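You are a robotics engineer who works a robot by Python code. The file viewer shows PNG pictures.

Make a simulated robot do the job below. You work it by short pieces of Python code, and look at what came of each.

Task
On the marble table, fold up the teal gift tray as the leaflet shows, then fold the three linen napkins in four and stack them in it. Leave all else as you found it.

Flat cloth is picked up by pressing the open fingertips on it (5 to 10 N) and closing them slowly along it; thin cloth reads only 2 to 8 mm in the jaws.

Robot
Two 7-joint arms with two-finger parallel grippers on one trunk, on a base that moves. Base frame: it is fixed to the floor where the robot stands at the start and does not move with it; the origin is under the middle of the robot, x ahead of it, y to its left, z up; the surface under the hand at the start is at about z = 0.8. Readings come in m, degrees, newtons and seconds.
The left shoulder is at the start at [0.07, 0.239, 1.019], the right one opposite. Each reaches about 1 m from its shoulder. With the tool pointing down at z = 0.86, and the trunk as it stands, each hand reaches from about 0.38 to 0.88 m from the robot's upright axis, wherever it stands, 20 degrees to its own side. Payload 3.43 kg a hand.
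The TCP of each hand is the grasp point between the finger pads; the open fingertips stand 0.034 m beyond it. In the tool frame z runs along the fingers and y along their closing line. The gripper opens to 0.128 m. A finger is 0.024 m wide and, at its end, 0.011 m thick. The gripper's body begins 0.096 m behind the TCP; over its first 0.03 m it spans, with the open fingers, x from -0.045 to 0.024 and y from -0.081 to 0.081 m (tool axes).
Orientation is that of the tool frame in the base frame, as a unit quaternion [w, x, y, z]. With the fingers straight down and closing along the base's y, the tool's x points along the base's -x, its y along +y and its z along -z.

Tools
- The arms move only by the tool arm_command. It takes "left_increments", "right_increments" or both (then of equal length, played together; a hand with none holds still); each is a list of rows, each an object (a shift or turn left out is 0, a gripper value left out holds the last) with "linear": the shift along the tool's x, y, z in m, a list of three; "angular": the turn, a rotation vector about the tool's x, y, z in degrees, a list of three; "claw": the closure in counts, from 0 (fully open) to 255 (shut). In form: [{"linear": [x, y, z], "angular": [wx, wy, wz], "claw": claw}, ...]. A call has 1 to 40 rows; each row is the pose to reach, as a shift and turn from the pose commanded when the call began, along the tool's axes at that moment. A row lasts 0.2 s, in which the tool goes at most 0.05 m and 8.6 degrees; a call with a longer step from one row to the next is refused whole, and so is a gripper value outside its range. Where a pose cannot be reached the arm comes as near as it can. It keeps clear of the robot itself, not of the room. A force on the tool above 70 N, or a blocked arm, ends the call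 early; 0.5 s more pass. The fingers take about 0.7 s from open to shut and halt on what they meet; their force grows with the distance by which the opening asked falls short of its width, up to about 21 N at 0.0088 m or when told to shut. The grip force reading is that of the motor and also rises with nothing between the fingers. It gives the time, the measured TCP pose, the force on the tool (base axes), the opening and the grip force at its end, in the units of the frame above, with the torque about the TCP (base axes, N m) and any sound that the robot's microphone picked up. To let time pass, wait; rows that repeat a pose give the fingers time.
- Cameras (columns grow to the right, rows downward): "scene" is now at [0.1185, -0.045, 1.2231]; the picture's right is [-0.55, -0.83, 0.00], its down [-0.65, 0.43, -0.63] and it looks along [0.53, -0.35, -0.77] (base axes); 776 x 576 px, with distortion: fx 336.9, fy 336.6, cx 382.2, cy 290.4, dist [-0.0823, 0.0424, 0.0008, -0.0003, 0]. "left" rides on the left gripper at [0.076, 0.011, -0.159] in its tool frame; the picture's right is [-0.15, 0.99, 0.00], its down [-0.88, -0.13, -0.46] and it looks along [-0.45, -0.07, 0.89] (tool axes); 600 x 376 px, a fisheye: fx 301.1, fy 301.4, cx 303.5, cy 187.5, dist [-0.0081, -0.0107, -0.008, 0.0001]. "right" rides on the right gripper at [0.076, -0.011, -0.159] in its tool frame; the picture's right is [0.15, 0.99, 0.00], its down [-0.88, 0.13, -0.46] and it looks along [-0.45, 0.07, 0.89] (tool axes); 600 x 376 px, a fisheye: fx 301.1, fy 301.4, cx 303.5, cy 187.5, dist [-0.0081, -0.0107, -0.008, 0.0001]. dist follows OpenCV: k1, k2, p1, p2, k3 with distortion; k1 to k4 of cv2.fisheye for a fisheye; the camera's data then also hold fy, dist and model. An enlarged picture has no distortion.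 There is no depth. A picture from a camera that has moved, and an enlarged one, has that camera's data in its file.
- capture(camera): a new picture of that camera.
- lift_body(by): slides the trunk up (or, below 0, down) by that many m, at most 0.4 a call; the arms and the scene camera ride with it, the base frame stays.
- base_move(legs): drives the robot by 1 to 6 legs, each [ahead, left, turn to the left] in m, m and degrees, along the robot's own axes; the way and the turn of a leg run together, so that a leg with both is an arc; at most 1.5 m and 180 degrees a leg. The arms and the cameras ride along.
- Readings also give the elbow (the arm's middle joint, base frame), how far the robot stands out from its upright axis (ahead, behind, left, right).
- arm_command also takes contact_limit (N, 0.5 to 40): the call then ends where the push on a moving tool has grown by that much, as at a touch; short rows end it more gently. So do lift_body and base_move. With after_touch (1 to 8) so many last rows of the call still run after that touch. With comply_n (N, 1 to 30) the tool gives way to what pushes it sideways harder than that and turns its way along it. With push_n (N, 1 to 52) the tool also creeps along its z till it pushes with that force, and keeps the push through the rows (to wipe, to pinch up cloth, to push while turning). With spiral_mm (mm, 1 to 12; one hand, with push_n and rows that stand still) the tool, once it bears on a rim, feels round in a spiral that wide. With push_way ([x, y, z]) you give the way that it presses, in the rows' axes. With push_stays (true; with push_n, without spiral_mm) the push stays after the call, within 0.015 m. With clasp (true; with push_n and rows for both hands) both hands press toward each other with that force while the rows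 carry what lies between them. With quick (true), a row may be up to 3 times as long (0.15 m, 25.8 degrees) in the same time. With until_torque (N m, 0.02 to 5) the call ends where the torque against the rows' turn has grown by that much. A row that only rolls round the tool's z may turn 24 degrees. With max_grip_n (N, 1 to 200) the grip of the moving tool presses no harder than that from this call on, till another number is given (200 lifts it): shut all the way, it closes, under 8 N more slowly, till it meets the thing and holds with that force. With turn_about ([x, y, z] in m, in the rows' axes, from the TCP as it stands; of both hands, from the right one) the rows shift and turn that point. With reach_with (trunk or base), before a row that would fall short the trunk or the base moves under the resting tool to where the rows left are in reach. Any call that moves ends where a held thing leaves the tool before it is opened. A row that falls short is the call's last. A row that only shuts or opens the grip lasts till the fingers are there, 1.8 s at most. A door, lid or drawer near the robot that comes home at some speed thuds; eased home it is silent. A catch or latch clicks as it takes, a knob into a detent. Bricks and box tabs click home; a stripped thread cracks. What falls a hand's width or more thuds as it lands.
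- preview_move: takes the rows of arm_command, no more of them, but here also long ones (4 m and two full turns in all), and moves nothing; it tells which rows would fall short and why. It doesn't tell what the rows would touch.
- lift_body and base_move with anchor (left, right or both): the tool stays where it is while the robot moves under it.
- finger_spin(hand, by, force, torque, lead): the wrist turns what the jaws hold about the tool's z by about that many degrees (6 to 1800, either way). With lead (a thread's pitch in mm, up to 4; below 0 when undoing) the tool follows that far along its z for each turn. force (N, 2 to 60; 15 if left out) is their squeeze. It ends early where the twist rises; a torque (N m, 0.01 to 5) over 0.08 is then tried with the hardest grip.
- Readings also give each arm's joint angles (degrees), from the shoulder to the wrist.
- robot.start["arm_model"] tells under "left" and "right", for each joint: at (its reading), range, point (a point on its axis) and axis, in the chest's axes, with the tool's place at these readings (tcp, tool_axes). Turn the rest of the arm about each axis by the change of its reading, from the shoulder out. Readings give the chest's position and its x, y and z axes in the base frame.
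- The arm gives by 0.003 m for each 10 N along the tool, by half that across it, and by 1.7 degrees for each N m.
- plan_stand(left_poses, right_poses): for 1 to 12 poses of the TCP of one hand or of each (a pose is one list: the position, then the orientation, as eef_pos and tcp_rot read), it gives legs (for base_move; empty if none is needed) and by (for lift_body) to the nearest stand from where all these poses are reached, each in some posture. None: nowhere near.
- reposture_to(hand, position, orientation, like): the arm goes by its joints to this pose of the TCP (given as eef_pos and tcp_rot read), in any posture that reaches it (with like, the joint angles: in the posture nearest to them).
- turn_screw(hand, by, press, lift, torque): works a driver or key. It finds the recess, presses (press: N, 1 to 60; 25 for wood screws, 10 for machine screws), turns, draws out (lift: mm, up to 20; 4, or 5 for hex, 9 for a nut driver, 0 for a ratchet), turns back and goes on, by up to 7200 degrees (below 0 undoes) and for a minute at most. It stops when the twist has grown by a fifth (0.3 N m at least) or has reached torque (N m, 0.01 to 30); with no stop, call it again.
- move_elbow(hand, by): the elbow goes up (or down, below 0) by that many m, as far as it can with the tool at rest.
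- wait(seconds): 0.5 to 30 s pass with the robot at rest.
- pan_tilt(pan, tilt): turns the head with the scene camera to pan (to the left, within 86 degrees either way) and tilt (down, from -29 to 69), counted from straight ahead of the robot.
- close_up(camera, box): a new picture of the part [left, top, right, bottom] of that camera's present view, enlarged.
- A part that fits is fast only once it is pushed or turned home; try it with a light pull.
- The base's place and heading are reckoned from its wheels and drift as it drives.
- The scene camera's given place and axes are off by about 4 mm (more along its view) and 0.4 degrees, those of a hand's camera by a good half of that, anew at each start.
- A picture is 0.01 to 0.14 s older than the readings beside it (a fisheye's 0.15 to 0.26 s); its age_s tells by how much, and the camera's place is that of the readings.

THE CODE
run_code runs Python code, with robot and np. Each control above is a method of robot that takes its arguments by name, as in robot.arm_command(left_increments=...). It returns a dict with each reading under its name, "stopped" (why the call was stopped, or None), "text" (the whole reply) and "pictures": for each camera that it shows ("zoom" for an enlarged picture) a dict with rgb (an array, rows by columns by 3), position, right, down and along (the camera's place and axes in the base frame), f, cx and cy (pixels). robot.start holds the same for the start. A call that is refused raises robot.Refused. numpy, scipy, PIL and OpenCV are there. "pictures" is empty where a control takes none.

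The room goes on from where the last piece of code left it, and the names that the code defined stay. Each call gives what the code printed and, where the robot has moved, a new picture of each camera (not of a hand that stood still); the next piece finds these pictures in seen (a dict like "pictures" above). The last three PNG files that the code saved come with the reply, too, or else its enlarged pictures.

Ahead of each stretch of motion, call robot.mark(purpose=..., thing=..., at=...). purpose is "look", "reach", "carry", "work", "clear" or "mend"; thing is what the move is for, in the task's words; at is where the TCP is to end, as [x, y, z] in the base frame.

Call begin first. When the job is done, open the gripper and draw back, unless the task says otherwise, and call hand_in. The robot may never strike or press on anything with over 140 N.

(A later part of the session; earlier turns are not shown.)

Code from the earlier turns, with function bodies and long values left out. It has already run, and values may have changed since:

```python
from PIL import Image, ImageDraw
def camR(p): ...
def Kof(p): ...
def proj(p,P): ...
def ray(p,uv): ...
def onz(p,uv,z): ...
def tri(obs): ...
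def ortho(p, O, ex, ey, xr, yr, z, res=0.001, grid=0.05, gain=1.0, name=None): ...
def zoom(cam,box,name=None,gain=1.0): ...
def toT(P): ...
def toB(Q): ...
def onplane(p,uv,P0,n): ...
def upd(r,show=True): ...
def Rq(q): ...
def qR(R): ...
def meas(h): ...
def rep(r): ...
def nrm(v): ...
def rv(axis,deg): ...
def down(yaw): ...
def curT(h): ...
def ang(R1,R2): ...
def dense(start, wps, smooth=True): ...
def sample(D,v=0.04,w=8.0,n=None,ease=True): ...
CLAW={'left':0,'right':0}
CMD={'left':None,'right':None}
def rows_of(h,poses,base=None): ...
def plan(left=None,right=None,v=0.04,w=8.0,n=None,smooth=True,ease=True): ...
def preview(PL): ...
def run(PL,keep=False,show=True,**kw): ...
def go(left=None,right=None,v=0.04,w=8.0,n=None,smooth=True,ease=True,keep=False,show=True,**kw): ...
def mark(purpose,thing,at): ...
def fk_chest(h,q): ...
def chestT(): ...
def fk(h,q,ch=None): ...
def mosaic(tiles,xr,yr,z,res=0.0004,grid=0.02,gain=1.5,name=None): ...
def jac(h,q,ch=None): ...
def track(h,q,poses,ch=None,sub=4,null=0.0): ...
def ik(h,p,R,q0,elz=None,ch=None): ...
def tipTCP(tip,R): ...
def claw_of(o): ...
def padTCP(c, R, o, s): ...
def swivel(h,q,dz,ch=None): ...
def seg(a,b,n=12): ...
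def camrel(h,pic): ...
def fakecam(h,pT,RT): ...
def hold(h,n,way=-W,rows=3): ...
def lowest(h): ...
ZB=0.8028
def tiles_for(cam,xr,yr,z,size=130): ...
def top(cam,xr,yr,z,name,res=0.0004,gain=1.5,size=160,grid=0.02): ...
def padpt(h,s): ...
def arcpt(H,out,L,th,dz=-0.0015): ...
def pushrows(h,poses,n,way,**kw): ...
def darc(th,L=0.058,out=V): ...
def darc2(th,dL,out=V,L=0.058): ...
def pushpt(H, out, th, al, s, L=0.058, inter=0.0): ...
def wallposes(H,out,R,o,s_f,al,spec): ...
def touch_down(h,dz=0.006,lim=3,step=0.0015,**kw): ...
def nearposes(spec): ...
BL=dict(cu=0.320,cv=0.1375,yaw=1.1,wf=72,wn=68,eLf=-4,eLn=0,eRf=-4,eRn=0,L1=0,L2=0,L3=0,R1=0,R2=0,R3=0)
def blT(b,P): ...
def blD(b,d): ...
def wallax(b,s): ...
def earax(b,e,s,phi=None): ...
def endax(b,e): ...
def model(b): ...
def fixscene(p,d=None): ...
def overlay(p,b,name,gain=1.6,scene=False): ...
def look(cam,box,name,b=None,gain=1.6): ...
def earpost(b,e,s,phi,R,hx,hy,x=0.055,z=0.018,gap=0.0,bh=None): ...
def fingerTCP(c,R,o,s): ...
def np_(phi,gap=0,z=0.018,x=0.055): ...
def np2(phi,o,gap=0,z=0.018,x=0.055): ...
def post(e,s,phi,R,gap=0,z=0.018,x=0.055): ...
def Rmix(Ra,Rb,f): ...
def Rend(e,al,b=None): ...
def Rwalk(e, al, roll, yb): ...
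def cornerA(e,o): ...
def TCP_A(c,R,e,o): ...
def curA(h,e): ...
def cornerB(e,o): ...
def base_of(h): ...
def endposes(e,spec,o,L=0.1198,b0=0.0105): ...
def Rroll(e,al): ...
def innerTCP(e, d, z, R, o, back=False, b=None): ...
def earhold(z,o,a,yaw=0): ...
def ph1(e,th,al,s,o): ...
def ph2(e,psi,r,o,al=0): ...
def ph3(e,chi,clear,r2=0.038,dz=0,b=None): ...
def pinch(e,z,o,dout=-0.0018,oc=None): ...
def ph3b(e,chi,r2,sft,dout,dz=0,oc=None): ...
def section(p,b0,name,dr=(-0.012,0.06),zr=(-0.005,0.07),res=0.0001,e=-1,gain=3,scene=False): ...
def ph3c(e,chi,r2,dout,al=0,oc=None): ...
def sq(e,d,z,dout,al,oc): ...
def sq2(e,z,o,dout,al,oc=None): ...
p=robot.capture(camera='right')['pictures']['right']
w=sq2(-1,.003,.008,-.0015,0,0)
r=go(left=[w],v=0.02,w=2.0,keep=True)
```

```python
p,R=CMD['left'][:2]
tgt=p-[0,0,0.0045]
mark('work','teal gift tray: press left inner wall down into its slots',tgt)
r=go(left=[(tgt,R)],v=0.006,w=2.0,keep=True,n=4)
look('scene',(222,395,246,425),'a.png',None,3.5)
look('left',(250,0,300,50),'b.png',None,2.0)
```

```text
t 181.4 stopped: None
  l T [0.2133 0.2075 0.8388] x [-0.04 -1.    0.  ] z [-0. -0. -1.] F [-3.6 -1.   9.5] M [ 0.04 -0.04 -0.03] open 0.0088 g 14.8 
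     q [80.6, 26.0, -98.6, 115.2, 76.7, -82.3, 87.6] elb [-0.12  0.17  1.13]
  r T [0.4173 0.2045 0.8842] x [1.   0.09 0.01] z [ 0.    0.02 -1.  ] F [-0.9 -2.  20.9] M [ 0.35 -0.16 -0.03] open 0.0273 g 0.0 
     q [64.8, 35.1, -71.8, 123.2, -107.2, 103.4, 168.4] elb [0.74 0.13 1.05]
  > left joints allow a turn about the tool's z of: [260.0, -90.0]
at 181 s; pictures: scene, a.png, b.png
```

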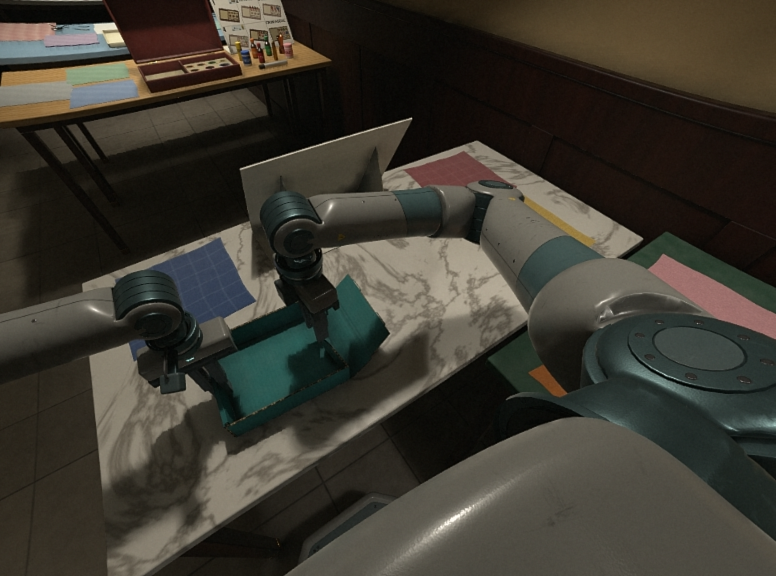

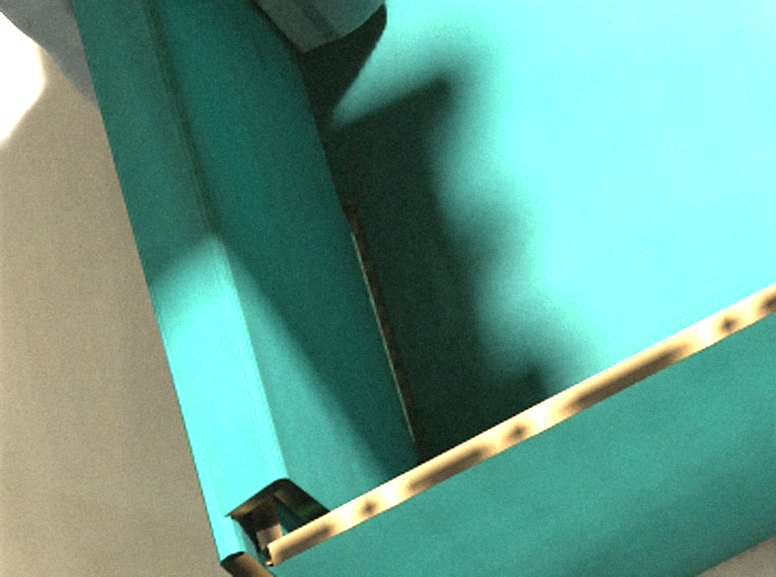

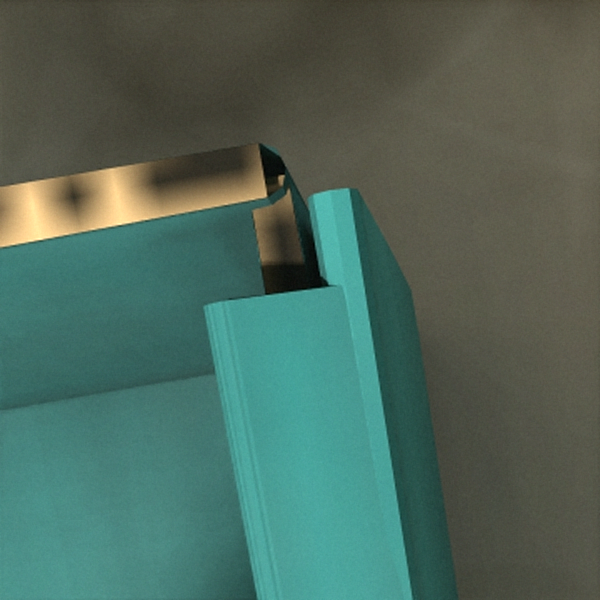

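```python
p,R=curT('left')
mark('work','teal gift tray: press left inner wall down into its slots',p-[0,0,0.002])
r=robot.arm_command(left_increments=[{} for _ in range(4)],push_n=26)
CMD['left']=None
upd(r)
look('scene',(222,395,246,425),'a.png',None,3.5)
look('left',(250,0,300,50),'b.png',None,2.0)
```

```text
t 182.4 stopped: None
  l T [0.2134 0.2078 0.8371] x [-0.04 -1.   -0.  ] z [-0.  0. -1.] F [-5.6 -3.  23.7] M [ 0.12 -0.02  0.  ] open 0.0091 g 15.3 
     q [80.3, 26.0, -98.7, 114.9, 76.4, -82.2, 87.4] elb [-0.12  0.17  1.13]
  r T [0.4172 0.2044 0.8842] x [1.   0.09 0.01] z [ 0.    0.02 -1.  ] F [-0.9 -0.8 21.9] M [ 0.33 -0.2  -0.02] open 0.0273 g 0.0 
     q [64.8, 35.1, -71.9, 123.0, -107.3, 103.3, 168.2] elb [0.74 0.13 1.05]
  > left joints allow a turn about the tool's z of: [260.0, -100.0]
at 182 s; pictures: scene, a.png, b.png
```

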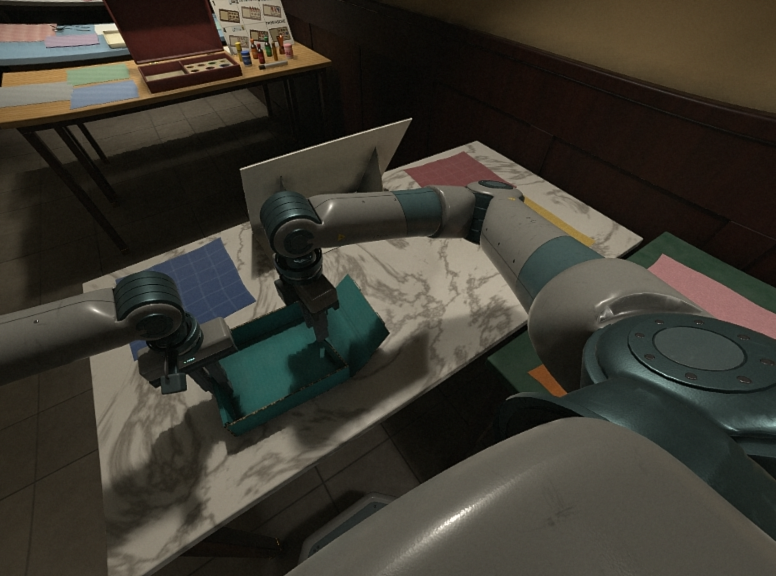

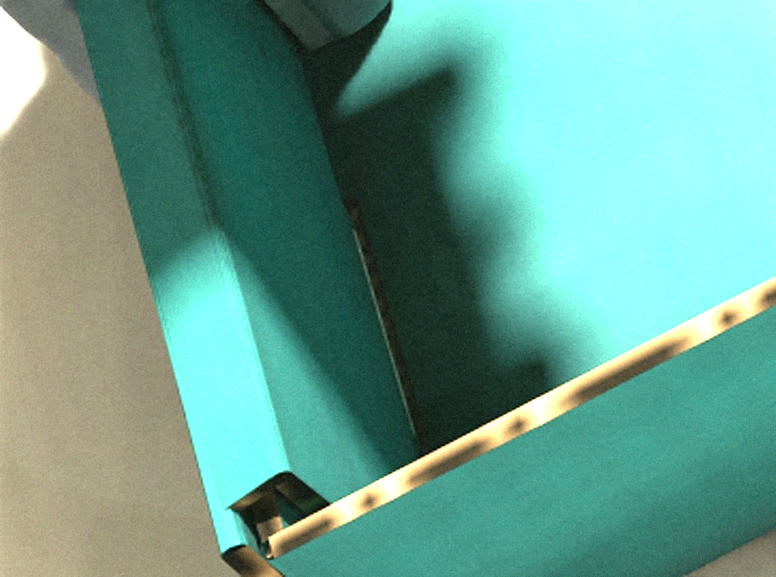

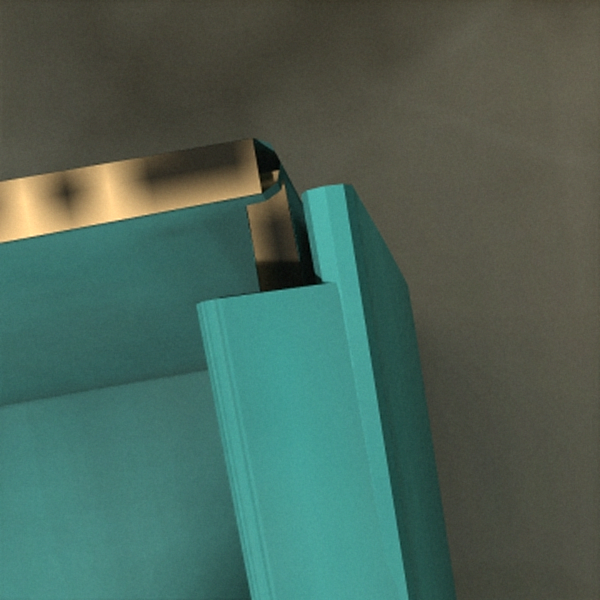

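```python
p,R=curT('left')
R=Rroll(-1,0)
tgt=p+[0.0,-0.001,0.004]
mark('clear','teal gift tray: ease the pinch on the left end wall',tgt)
r=go(left=[(p+[0,-0.001,0.001],R,claw_of(0.013)),(tgt,R,claw_of(0.022))],v=0.01,w=2.0,keep=True,n=4)
look('scene',(222,395,246,425),'a.png',None,3.5)
look('left',(250,0,300,50),'b.png',None,2.0)
look('scene',(195,345,265,440),'c.png',None,2.5)
```

```text
t 184.6 stopped: None
  l T [0.2118 0.2078 0.8369] x [-0.04 -1.   -0.01] z [-0.01  0.01 -1.  ] F [-7.6  1.2 13.8] M [-0.    0.05 -0.06] open 0.0199 g 0.0 
     q [80.2, 26.0, -98.6, 115.2, 76.0, -82.6, 88.0] elb [-0.12  0.17  1.13]
  r T [0.417  0.2046 0.8842] x [1.   0.08 0.01] z [ 0.    0.02 -1.  ] F [-0.1 -4.  23.4] M [ 0.36 -0.22 -0.09] open 0.0273 g 0.0 
     q [64.8, 35.1, -71.8, 123.0, -107.2, 103.4, 168.4] elb [0.74 0.13 1.05]
  > left joints allow a turn about the tool's z of: [260.0, -90.0]
at 185 s; pictures: scene, left, a.png, b.png, c.png
```

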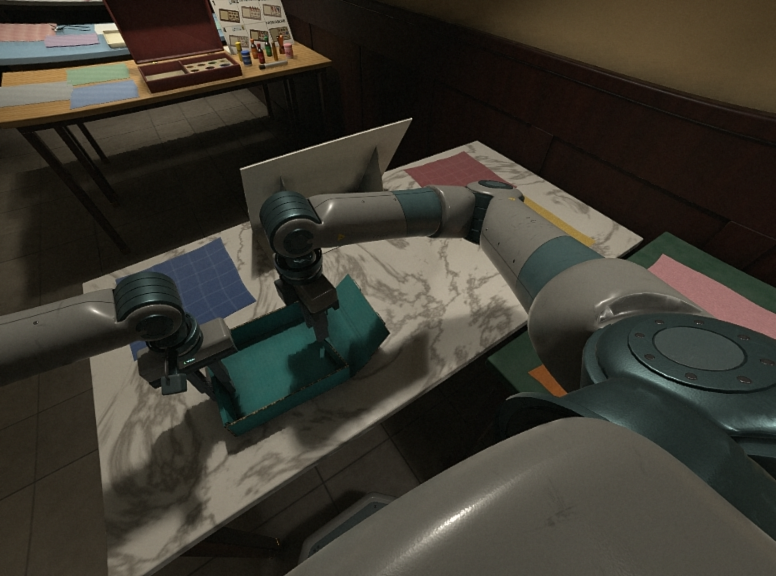

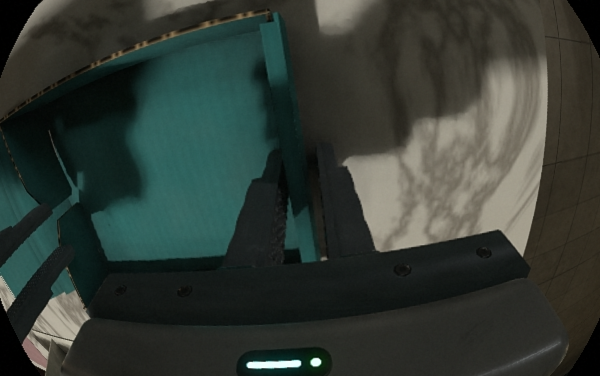

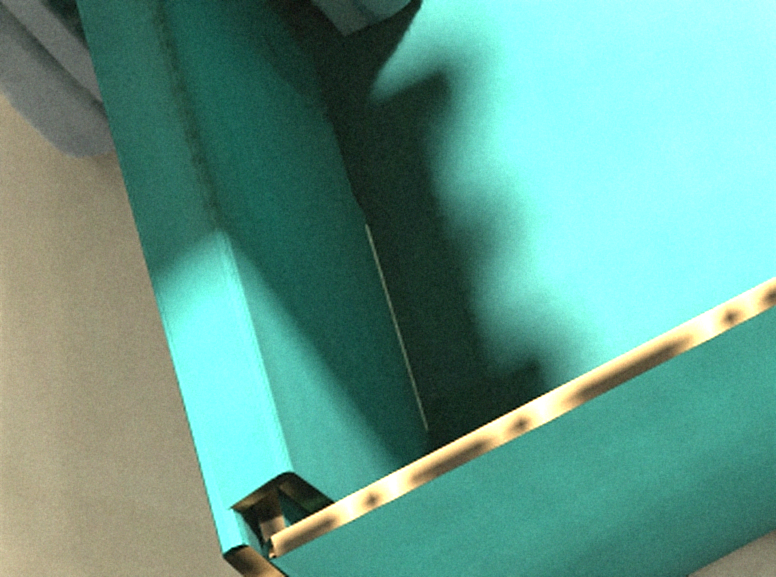

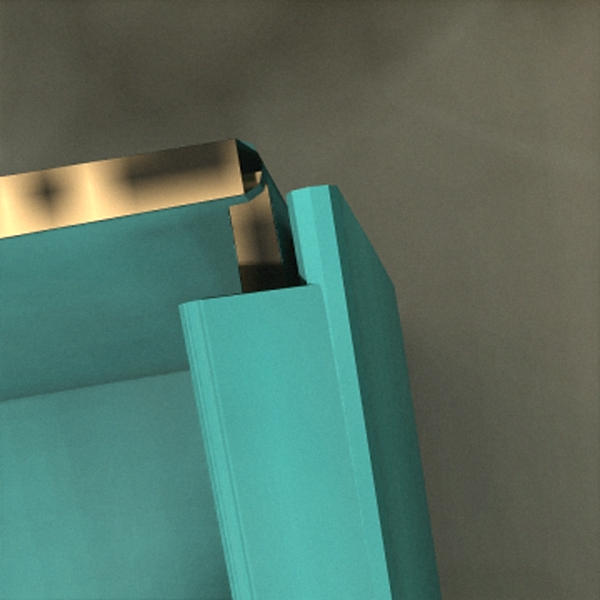

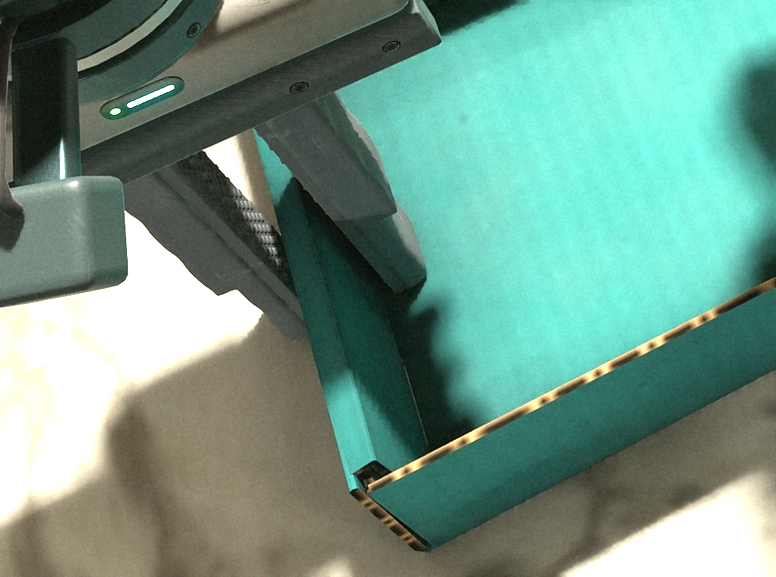

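```python
p,R0=curT('left');R=Rroll(-1,0)
CMD['left']=(p+[0.0012,0,-0.004],R0)
tgt=np.array([0.2310,0.2065,0.8604+0.034+0.003])
mark('work','teal gift tray: press the top of the left end wall down',tgt-[0,0,0.003])
r=go(left=[(np.array([0.2135,0.2068,0.875]),R),(np.array([0.2145,0.2068,0.900]),R),(np.array([0.224,0.2066,0.905]),R),(tgt,R)],v=0.08,w=4.0,keep=True)
r=robot.arm_command(left_increments=[{} for _ in range(5)],push_n=28)
CMD['left']=None
upd(r)
look('scene',(222,395,246,425),'a.png',None,3.5)
look('scene',(195,345,265,440),'c.png',None,2.5)
```

```text
t 185.6 stopped: None
  l T [0.2271 0.2052 0.8961] x [-0.04 -1.    0.01] z [-0.01 -0.01 -1.  ] F [-11.9  -1.7  -0.3] M [0.07 0.24 0.03] open 0.0245 g 5.6 
     q [84.8, 24.2, -94.5, 116.3, 83.2, -86.9, 89.3] elb [-0.11  0.18  1.16]
  r T [0.4181 0.2053 0.885 ] x [1.   0.08 0.01] z [ 0.01  0.02 -1.  ] F [ 3.6 -3.1 23. ] M [ 0.35 -0.3  -0.23] open 0.028 g 0.0 
     q [64.9, 35.1, -71.8, 123.1, -107.1, 103.7, 168.7] elb [0.74 0.13 1.05]
  > left joints allow a turn about the tool's z of: [260.0, -80.0]
t 187.2 stopped: None
  l T [0.2285 0.2061 0.8712] x [-0.04 -1.    0.01] z [-0.01 -0.01 -1.  ] F [-11.2  -0.3   8. ] M [0.07 0.31 0.03] open 0.0245 g 5.9 
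     q [82.5, 24.0, -95.7, 115.4, 80.3, -85.6, 89.2] elb [-0.1   0.18  1.14]
  r T [0.4179 0.2066 0.8841] x [1.   0.08 0.01] z [ 0.01  0.03 -1.  ] F [ 1.1  0.6 21.1] M [ 0.44 -0.36 -0.12] open 0.029 g 1.1 
     q [64.8, 35.1, -71.9, 123.1, -107.6, 103.5, 168.5] elb [0.74 0.13 1.05]
  > left joints allow a turn about the tool's z of: [260.0, -80.0]
at 187 s; pictures: scene, left, a.png, c.png
```

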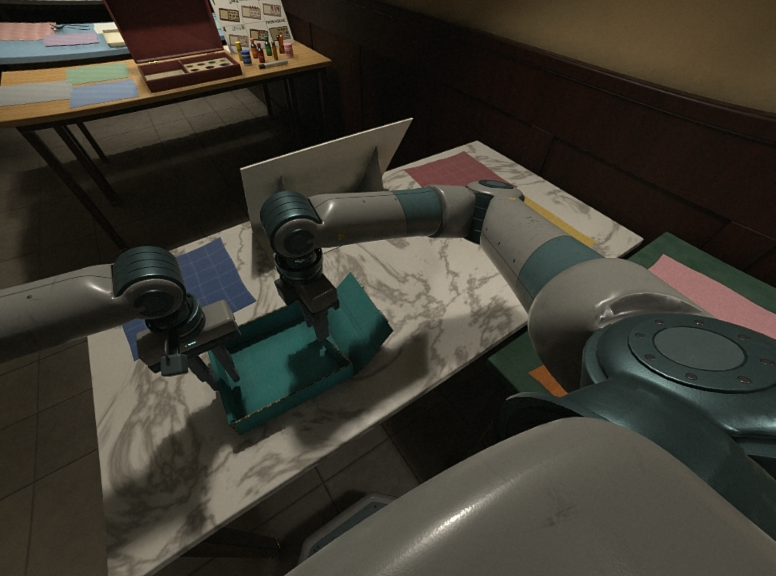

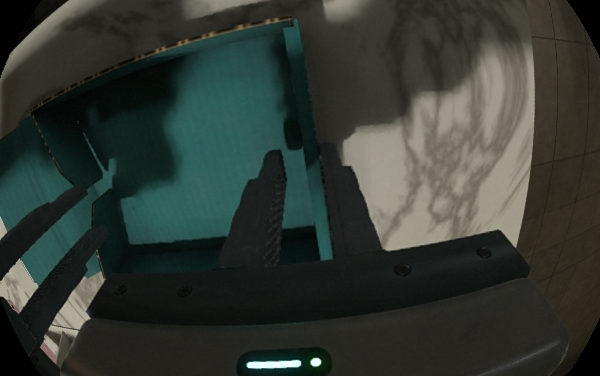

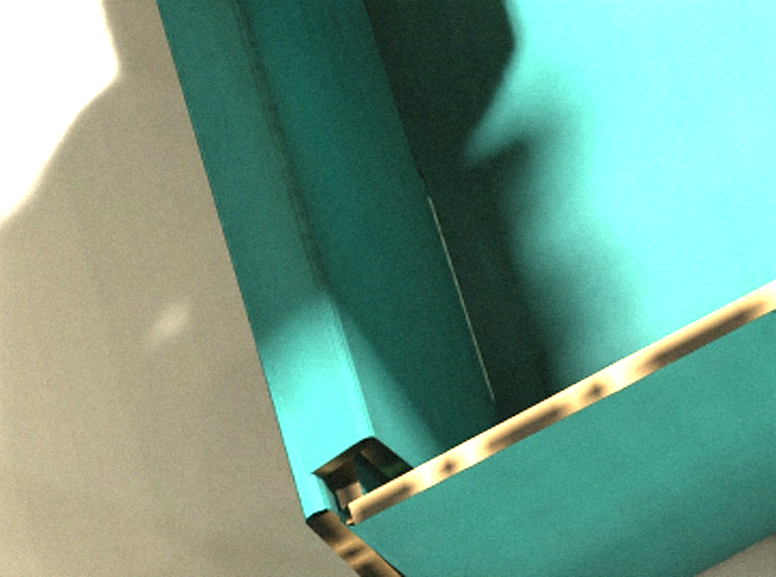

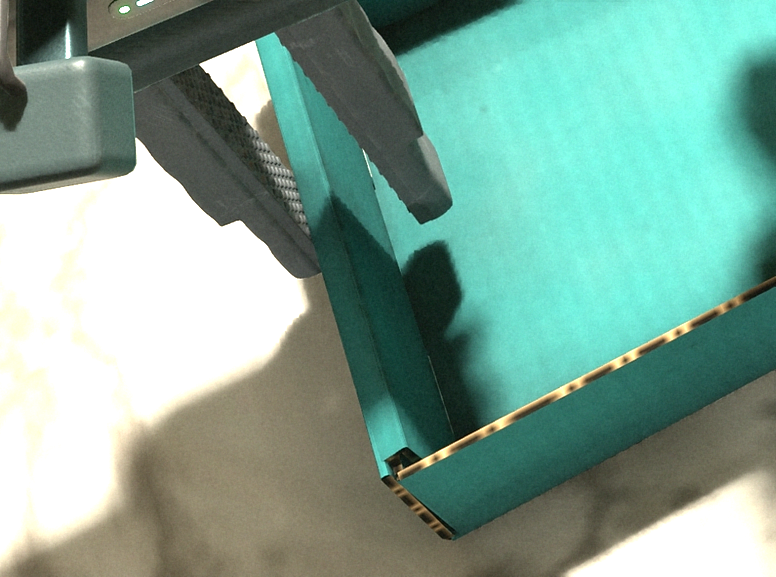

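```python
p,R0=curT('left');R=Rroll(-1,0)
CMD['left']=(p+[0.002,0,-0.0025],R0)
tgt=np.array([0.222,0.2065,0.910])
mark('mend','teal gift tray: lift the fingertip over the left end wall',tgt)
r=go(left=[(np.array([0.2215,0.2065,0.878]),R),(tgt,R)],v=0.05,w=4.0,keep=True)
top('left',(0.18,0.27),(0.08,0.23),0.8604,'a.png',res=0.0002,gain=2.0,grid=0.01)
top('scene',(0.18,0.52),(0.08,0.32),0.8604,'b.png',res=0.0004,gain=2.0,grid=0.02)
```

```text
t 188.0 stopped: None
  l T [0.2239 0.2063 0.9078] x [-0.04 -1.   -0.  ] z [ 0.01 -0.   -1.  ] F [ 0.4 -0.5 -1.2] M [ 0.09  0.08 -0.01] open 0.0217 g 0.0 
     q [85.2, 25.7, -93.0, 117.6, 83.6, -86.9, 89.2] elb [-0.12  0.18  1.16]
  r T [0.4188 0.2068 0.8841] x [1.   0.08 0.01] z [ 0.    0.03 -1.  ] F [ 1.1  1.4 23. ] M [ 0.38 -0.24 -0.1 ] open 0.028 g 0.0 
     q [64.9, 35.1, -71.8, 123.2, -107.6, 103.5, 168.5] elb [0.74 0.13 1.05]
  > left joints allow a turn about the tool's z of: [260.0, -80.0]
at 188 s; pictures: scene, left, a.png, b.png
```

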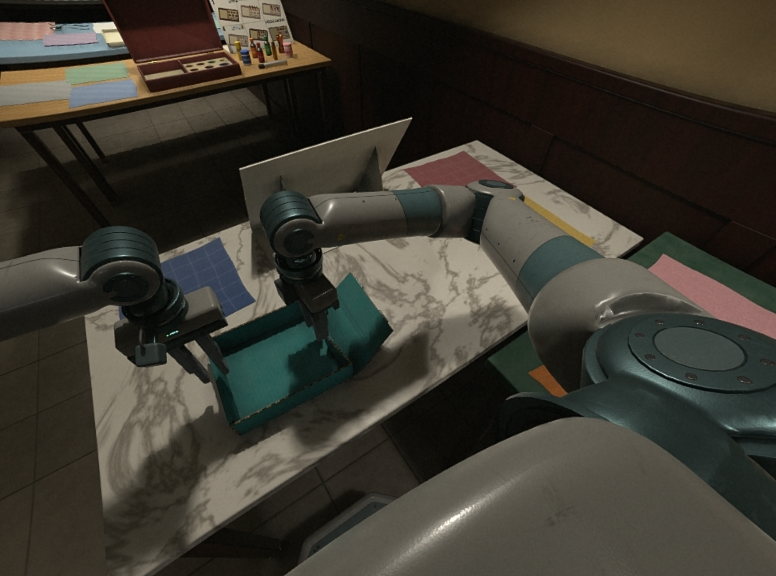

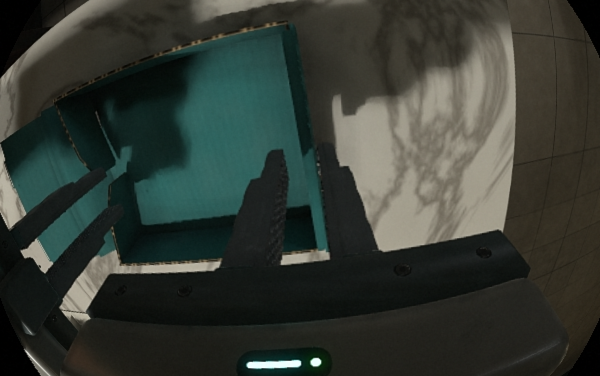

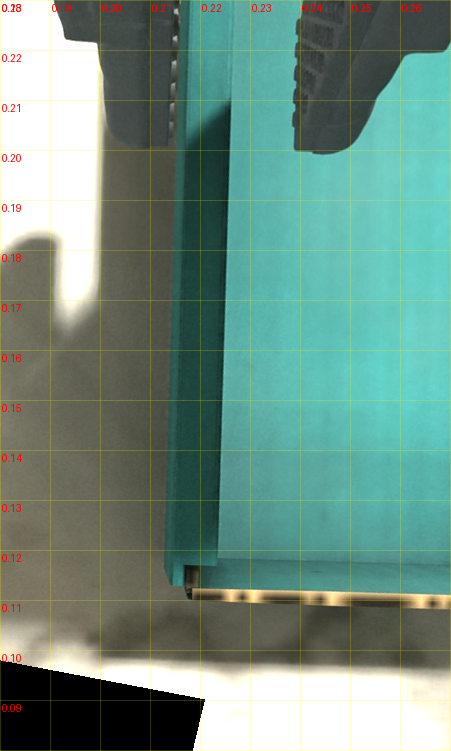

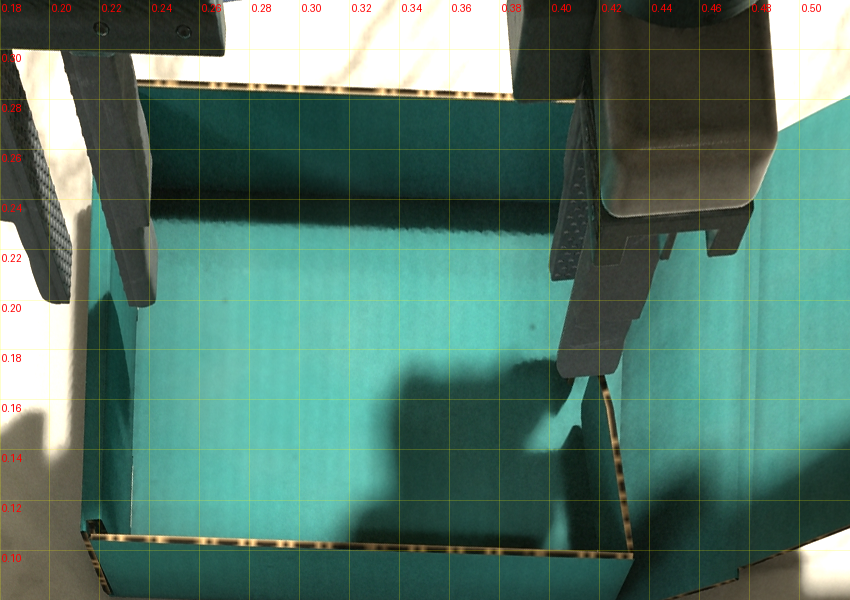

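```python
p,R0=curT('left');R=Rroll(-1,0)
CMD['left']=None
tgt=np.array([0.2378,0.2063,0.8604+0.034+0.003])
mark('work','teal gift tray: press the top of the left end wall down',tgt-[0,0,0.003])
r=go(left=[(np.array([0.2355,0.2063,0.9075]),R),(tgt,R)],v=0.03,w=4.0,keep=True)
r=robot.arm_command(left_increments=[{} for _ in range(4)],push_n=28)
CMD['left']=None
upd(r)
look('scene',(226,393,250,423),'a.png',None,3.5)
look('scene',(195,345,265,440),'c.png',None,2.5)
```

```text
t 188.8 stopped: None
  l T [0.2375 0.2061 0.8983] x [-0.04 -1.    0.  ] z [-0. -0. -1.] F [-0.9 -0.5 -0.1] M [ 0.09 -0.17 -0.01] open 0.0217 g 0.0 
     q [84.4, 23.4, -93.6, 116.1, 82.9, -87.1, 90.0] elb [-0.1   0.19  1.16]
  r T [0.4186 0.2068 0.8841] x [1.   0.08 0.01] z [ 0.    0.03 -1.  ] F [ 1.3  1.5 22.2] M [ 0.42 -0.25 -0.1 ] open 0.028 g 0.0 
     q [64.9, 35.1, -71.8, 123.2, -107.5, 103.5, 168.6] elb [0.74 0.13 1.05]
  > left joints allow a turn about the tool's z of: [260.0, -80.0]
t 189.8 stopped: None
  l T [0.2382 0.2059 0.8948] x [-0.04 -1.   -0.  ] z [-0.01  0.   -1.  ] F [-1.4 -2.7 24.6] M [0.39 0.28 0.06] open 0.022 g 0.6 
     q [84.0, 23.0, -93.9, 115.7, 82.2, -87.2, 90.1] elb [-0.1   0.19  1.16]
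  r T [0.4186 0.2068 0.8842] x [1.   0.08 0.  ] z [ 0.    0.03 -1.  ] F [ 0.2  4.2 21.9] M [ 0.55 -0.21  0.02] open 0.0283 g 0.1 
     q [64.7, 35.2, -71.8, 123.0, -107.6, 103.2, 168.2] elb [0.74 0.13 1.05]
  > left joints allow a turn about the tool's z of: [260.0, -80.0]
  > heard: click, click
at 190 s; pictures: scene, left, a.png, c.png
```

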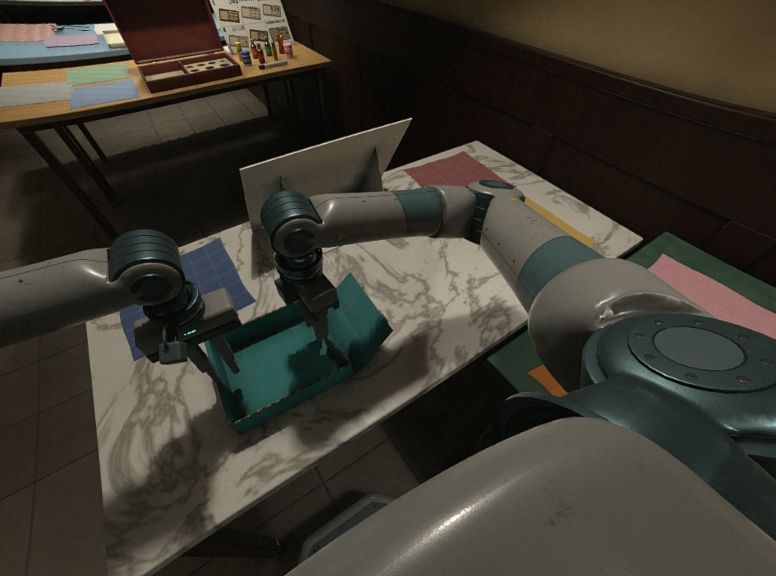

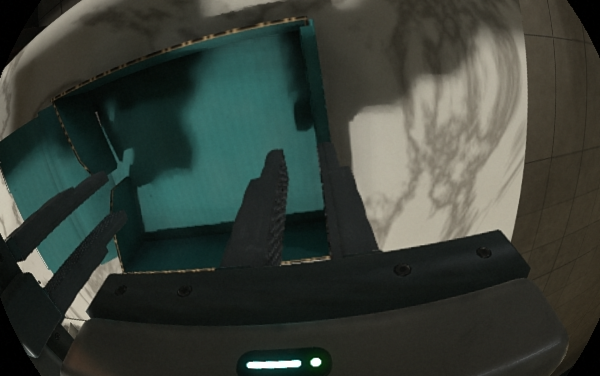

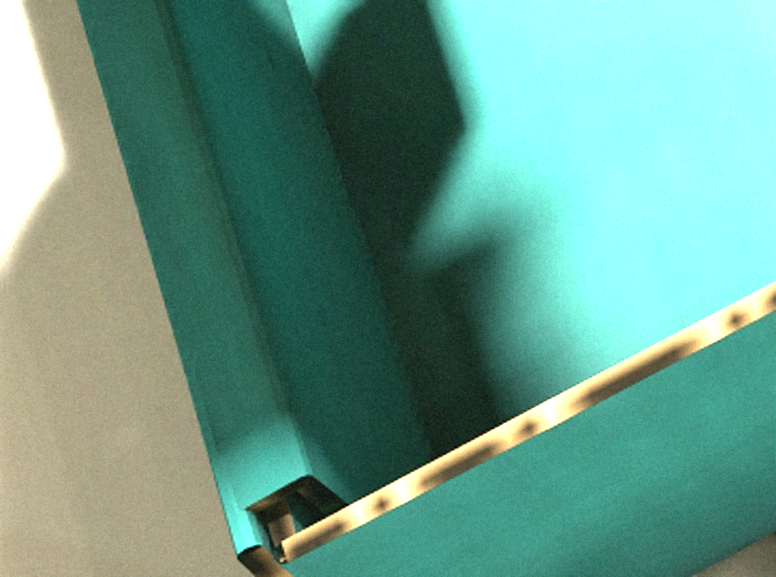

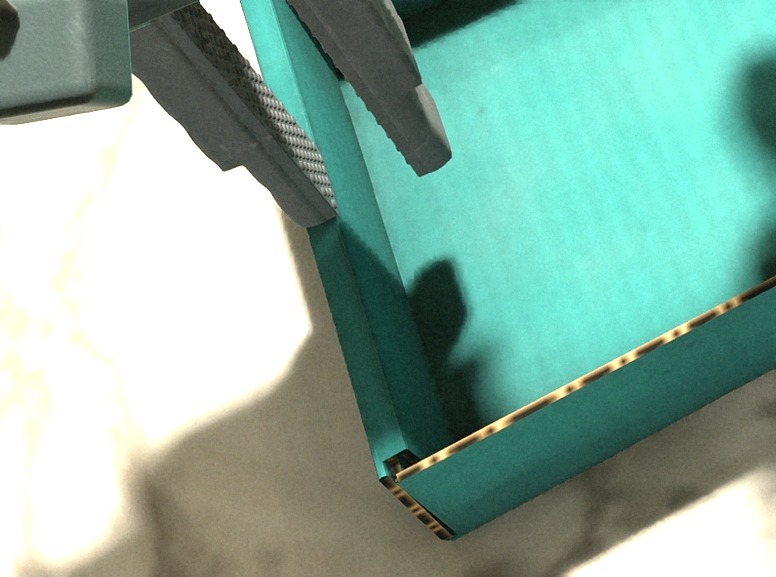

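```python
BL.update(cu=0.3287,cv=0.1995,yaw=-1.6)
print(BL)
def seg(h,wps,start=None):
    # explicit rows: wps = [(p,R,claw,nrows),...]; every waypoint is hit
    p0,R0=(base_of(h) if start is None else start[:2]);c0=CLAW[h] if start is None else start[2]
    out=[]
    for p,R,c,n in wps:
        p=np.array(p,float)
        if c is None:c=c0
        for i in range(1,n+1):
            t=i/n;out.append((p0+(p-p0)*t,Rmix(R0,R,t),c0+(c-c0)*t))
        p0,R0,c0=p,R,c
    return out
def pad(PL):
    N=max(len(v) for v in PL.values())
    return {h:v+[v[-1]]*(N-len(v)) for h,v in PL.items()}
```

```text
{'cu': 0.3287, 'cv': 0.1995, 'yaw': -1.6, 'wf': 89, 'wn': 88, 'eLf': 85, 'eLn': 90, 'eRf': 100, 'eRn': 100, 'L1': 43, 'L2': 0, 'L3': 0, 'R1': 43, 'R2': 0, 'R3': 0}
at 190 s; pictures: none, as the robot has not moved
```

```python
BL.update(L1=90,L2=90,L3=90,eLf=90,eLn=90,wf=90,wn=90,eRf=98,eRn=98)
look('scene',(290,265,400,385),'a.png',BL,2.0)
look('left',(0,80,160,280),'b.png',BL,2.0)
```

```text
at 190 s; pictures: a.png, b.png
```

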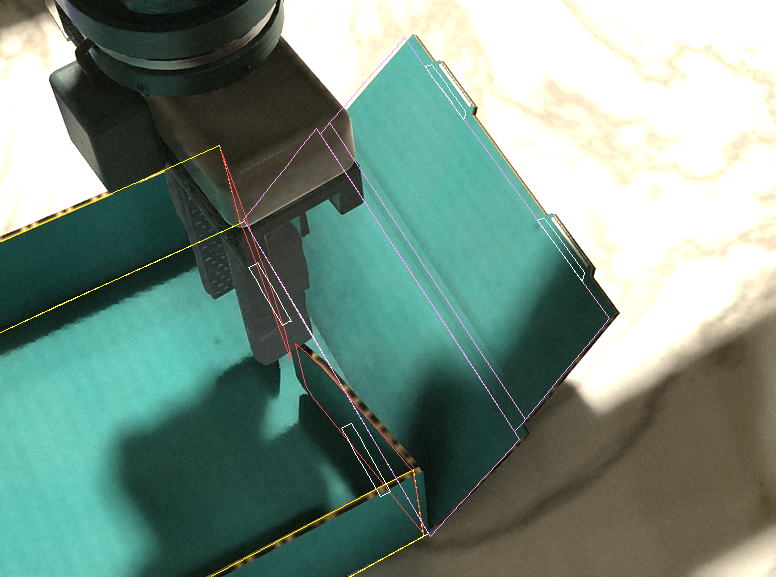

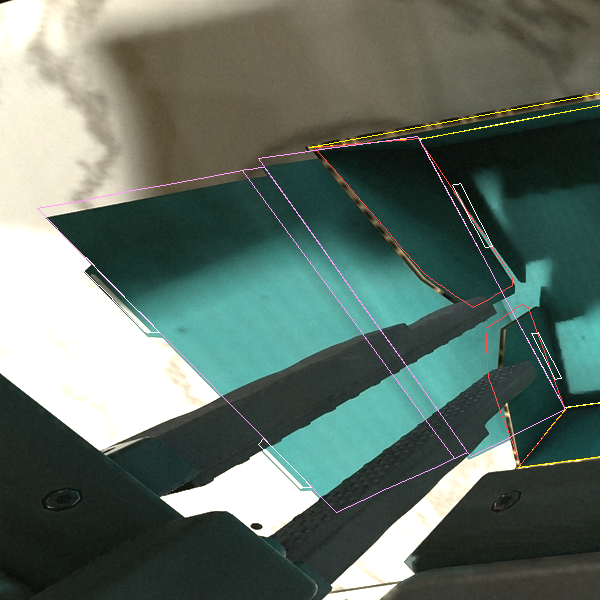

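```python
pl,Rl0=curT('left');pr,Rr0=curT('right')
CMD['left']=(pl+[0,0,-0.007],Rl0);CMD['right']=(pr+[0,0,-0.006],Rr0)
RL=Rroll(-1,0)
cL=blT(BL,[-0.1083,0.003,0])
L=seg('left',[(pl+[-0.001,0,0.006],RL,claw_of(0.026),2),(np.r_[cL[0]+0.003,cL[1],pl[2]+0.006],RL,claw_of(0.036),2),(np.r_[cL[:2],pl[2]-0.012],RL,claw_of(0.036),2),(np.r_[cL[:2],ZB+0.034+0.012],RL,claw_of(0.024),4)])
Rs=Rroll(1,10)
S=innerTCP(1,-0.099,0.064,Rs,0.04,back=True);S1=innerTCP(1,-0.101,0.097,Rs,0.04,back=True)
print(S,S1)
Rm=Rmix(Rr0,Rs,0.12)
Rr=sample(dense((*base_of('right'),CLAW['right']),[(pr+[0,0,0.012],Rr0),(pr+[0.02,0,0.05],Rm),(np.r_[0.50,0.2,0.945],Rmix(Rr0,Rs,0.55)),(S1,Rmix(Rr0,Rs,0.93),claw_of(0.04)),(S,Rs)]),0.03,8.0)
PL=pad({'left':L,'right':Rr})
for q in Rr: print(q[0].round(3),(q[0]+0.034*q[1][:,2]).round(3))
preview(PL)
```

```text
[0.5765 0.1926 0.8949] [0.5785 0.1925 0.9279]
[0.419 0.207 0.896] [0.419 0.208 0.862]
[0.428 0.207 0.923] [0.428 0.208 0.889]
[0.444 0.207 0.936] [0.444 0.208 0.902]
[0.458 0.206 0.94 ] [0.456 0.207 0.906]
[0.47  0.204 0.943] [0.468 0.206 0.909]
[0.483 0.202 0.944] [0.48  0.204 0.911]
[0.497 0.2   0.945] [0.494 0.202 0.911]
[0.517 0.198 0.944] [0.513 0.2   0.911]
[0.542 0.196 0.942] [0.538 0.197 0.908]
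[0.565 0.194 0.937] [0.56  0.195 0.904]
[0.578 0.193 0.93 ] [0.572 0.193 0.896]
[0.578 0.193 0.907] [0.572 0.193 0.873]
[0.577 0.193 0.895] [0.571 0.193 0.861]
13 rows: every row is in reach
at 190 s; pictures: scene
```

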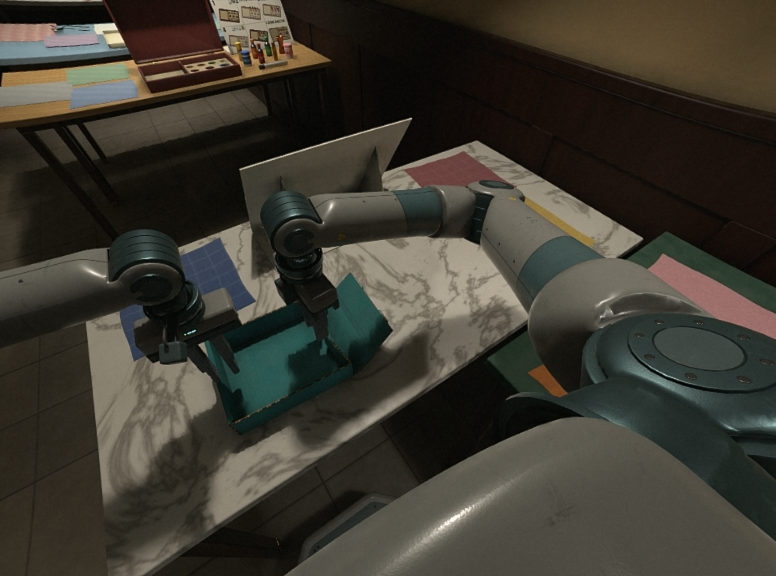

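```python
mark('reach','teal gift tray: hold the left end wall, reach behind the right flap',S)
r=run(PL)
p=look('right',(100,0,500,270),'a.png',BL,1.6)
look('left',(0,0,400,290),'b.png',BL,1.6)
```

```text
t 193.7 stopped: None
  l T [0.2199 0.2057 0.8452] x [-0.03 -1.    0.  ] z [ 0.01 -0.   -1.  ] F [-1.  -0.4 -0.1] M [ 0.08 -0.18  0.  ] open 0.0241 g 0.0 
     q [79.4, 26.1, -96.0, 116.1, 76.5, -84.1, 88.7] elb [-0.12  0.17  1.12]
  r T [0.5766 0.1913 0.8904] x [ 0.03  1.   -0.03] z [-0.18 -0.02 -0.98] F [-0.7  0.8  0.2] M [-0.14 -0.13  0.02] open 0.0395 g 0.1 
     q [63.9, 63.6, -70.3, 124.8, -95.4, 84.8, 61.2] elb [ 0.89 -0.01  1.11]
  > left joints allow a turn about the tool's z of: [260.0, -90.0]
  > right joints allow a turn about the tool's z of: [110.0, -230.0]
at 194 s; pictures: scene, right, left, a.png, b.png
```

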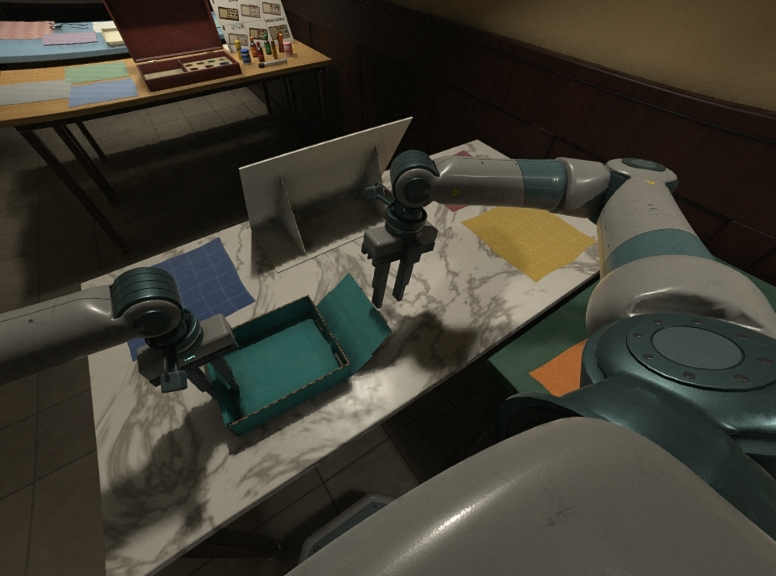

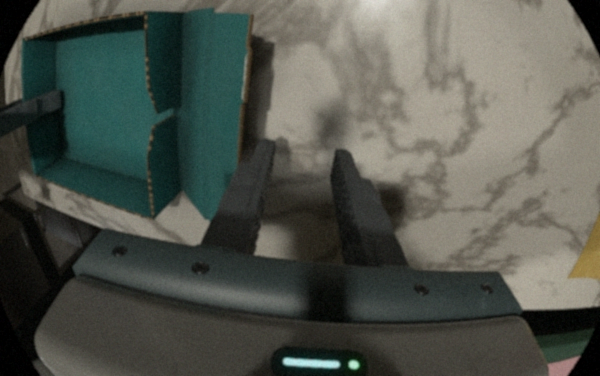

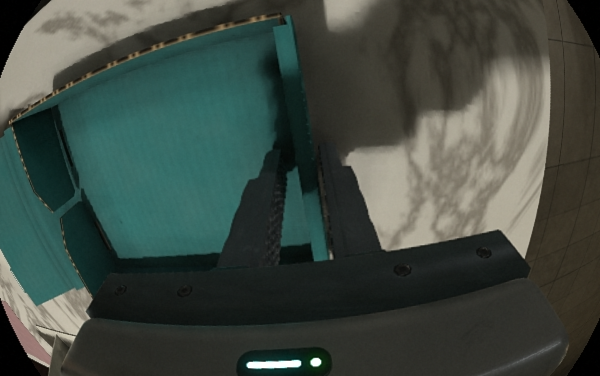

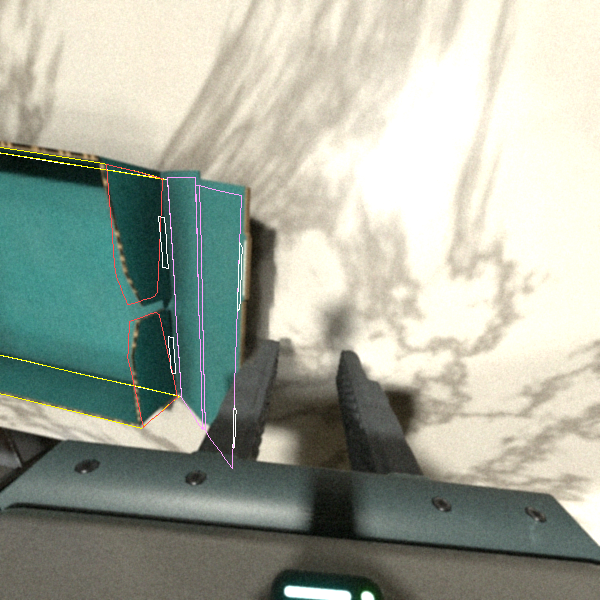

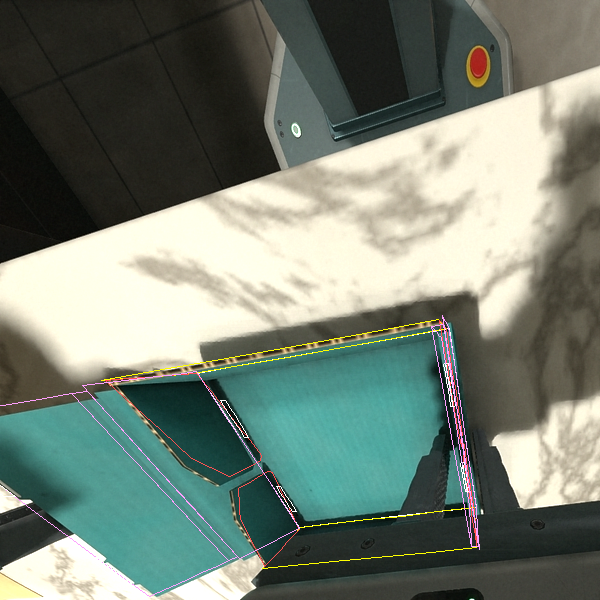

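```python
pl,Rl=curT('left')
mark('work','teal gift tray: hold it by the left end wall',pl)
r=robot.arm_command(left_increments=[{'claw':255}]);CLAW['left']=255;upd(r)
r=hold('left',18,rows=2)
top('right',(0.38,0.56),(0.08,0.32),0.8595,'a.png',res=0.0003,gain=2.0,grid=0.01)
top('right',(0.38,0.56),(0.08,0.32),ZB,'b.png',res=0.0003,gain=2.0,grid=0.01)
```

```text
t 194.3 stopped: None
  l T [0.2197 0.2054 0.8452] x [-0.03 -1.    0.  ] z [ 0.01 -0.   -1.  ] F [0.3 0.8 2.1] M [ 0.01  0.02 -0.03] open 0.0091 g 21.3 
     q [79.4, 26.0, -96.0, 116.1, 76.5, -84.2, 88.7] elb [-0.12  0.17  1.12]
  r T [0.5767 0.1915 0.8904] x [ 0.03  1.   -0.03] z [-0.18 -0.02 -0.98] F [-0.9  0.6 -0.1] M [-0.12 -0.16  0.02] open 0.0395 g 0.1 
     q [63.9, 63.6, -70.3, 124.8, -95.4, 84.8, 61.2] elb [ 0.89 -0.01  1.11]
  > left joints allow a turn about the tool's z of: [260.0, -90.0]
t 195.1 stopped: None
  l T [0.2197 0.2053 0.8451] x [-0.03 -1.    0.  ] z [ 0.01 -0.   -1.  ] F [-2.5 -1.8 18.2] M [-0.22  0.08 -0.01] open 0.0091 g 21.6 
     q [79.3, 25.9, -96.0, 115.8, 76.5, -84.3, 88.5] elb [-0.12  0.17  1.12]
  r T [0.5765 0.1908 0.8906] x [ 0.03  1.   -0.03] z [-0.18 -0.02 -0.98] F [-0.8  0.4 -0.5] M [-0.1  -0.12  0.02] open 0.0395 g 0.0 
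     q [63.9, 63.5, -70.4, 124.6, -95.4, 84.8, 61.1] elb [ 0.89 -0.    1.11]
  > left joints allow a turn about the tool's z of: [260.0, -90.0]
at 195 s; pictures: scene, left, a.png, b.png
```

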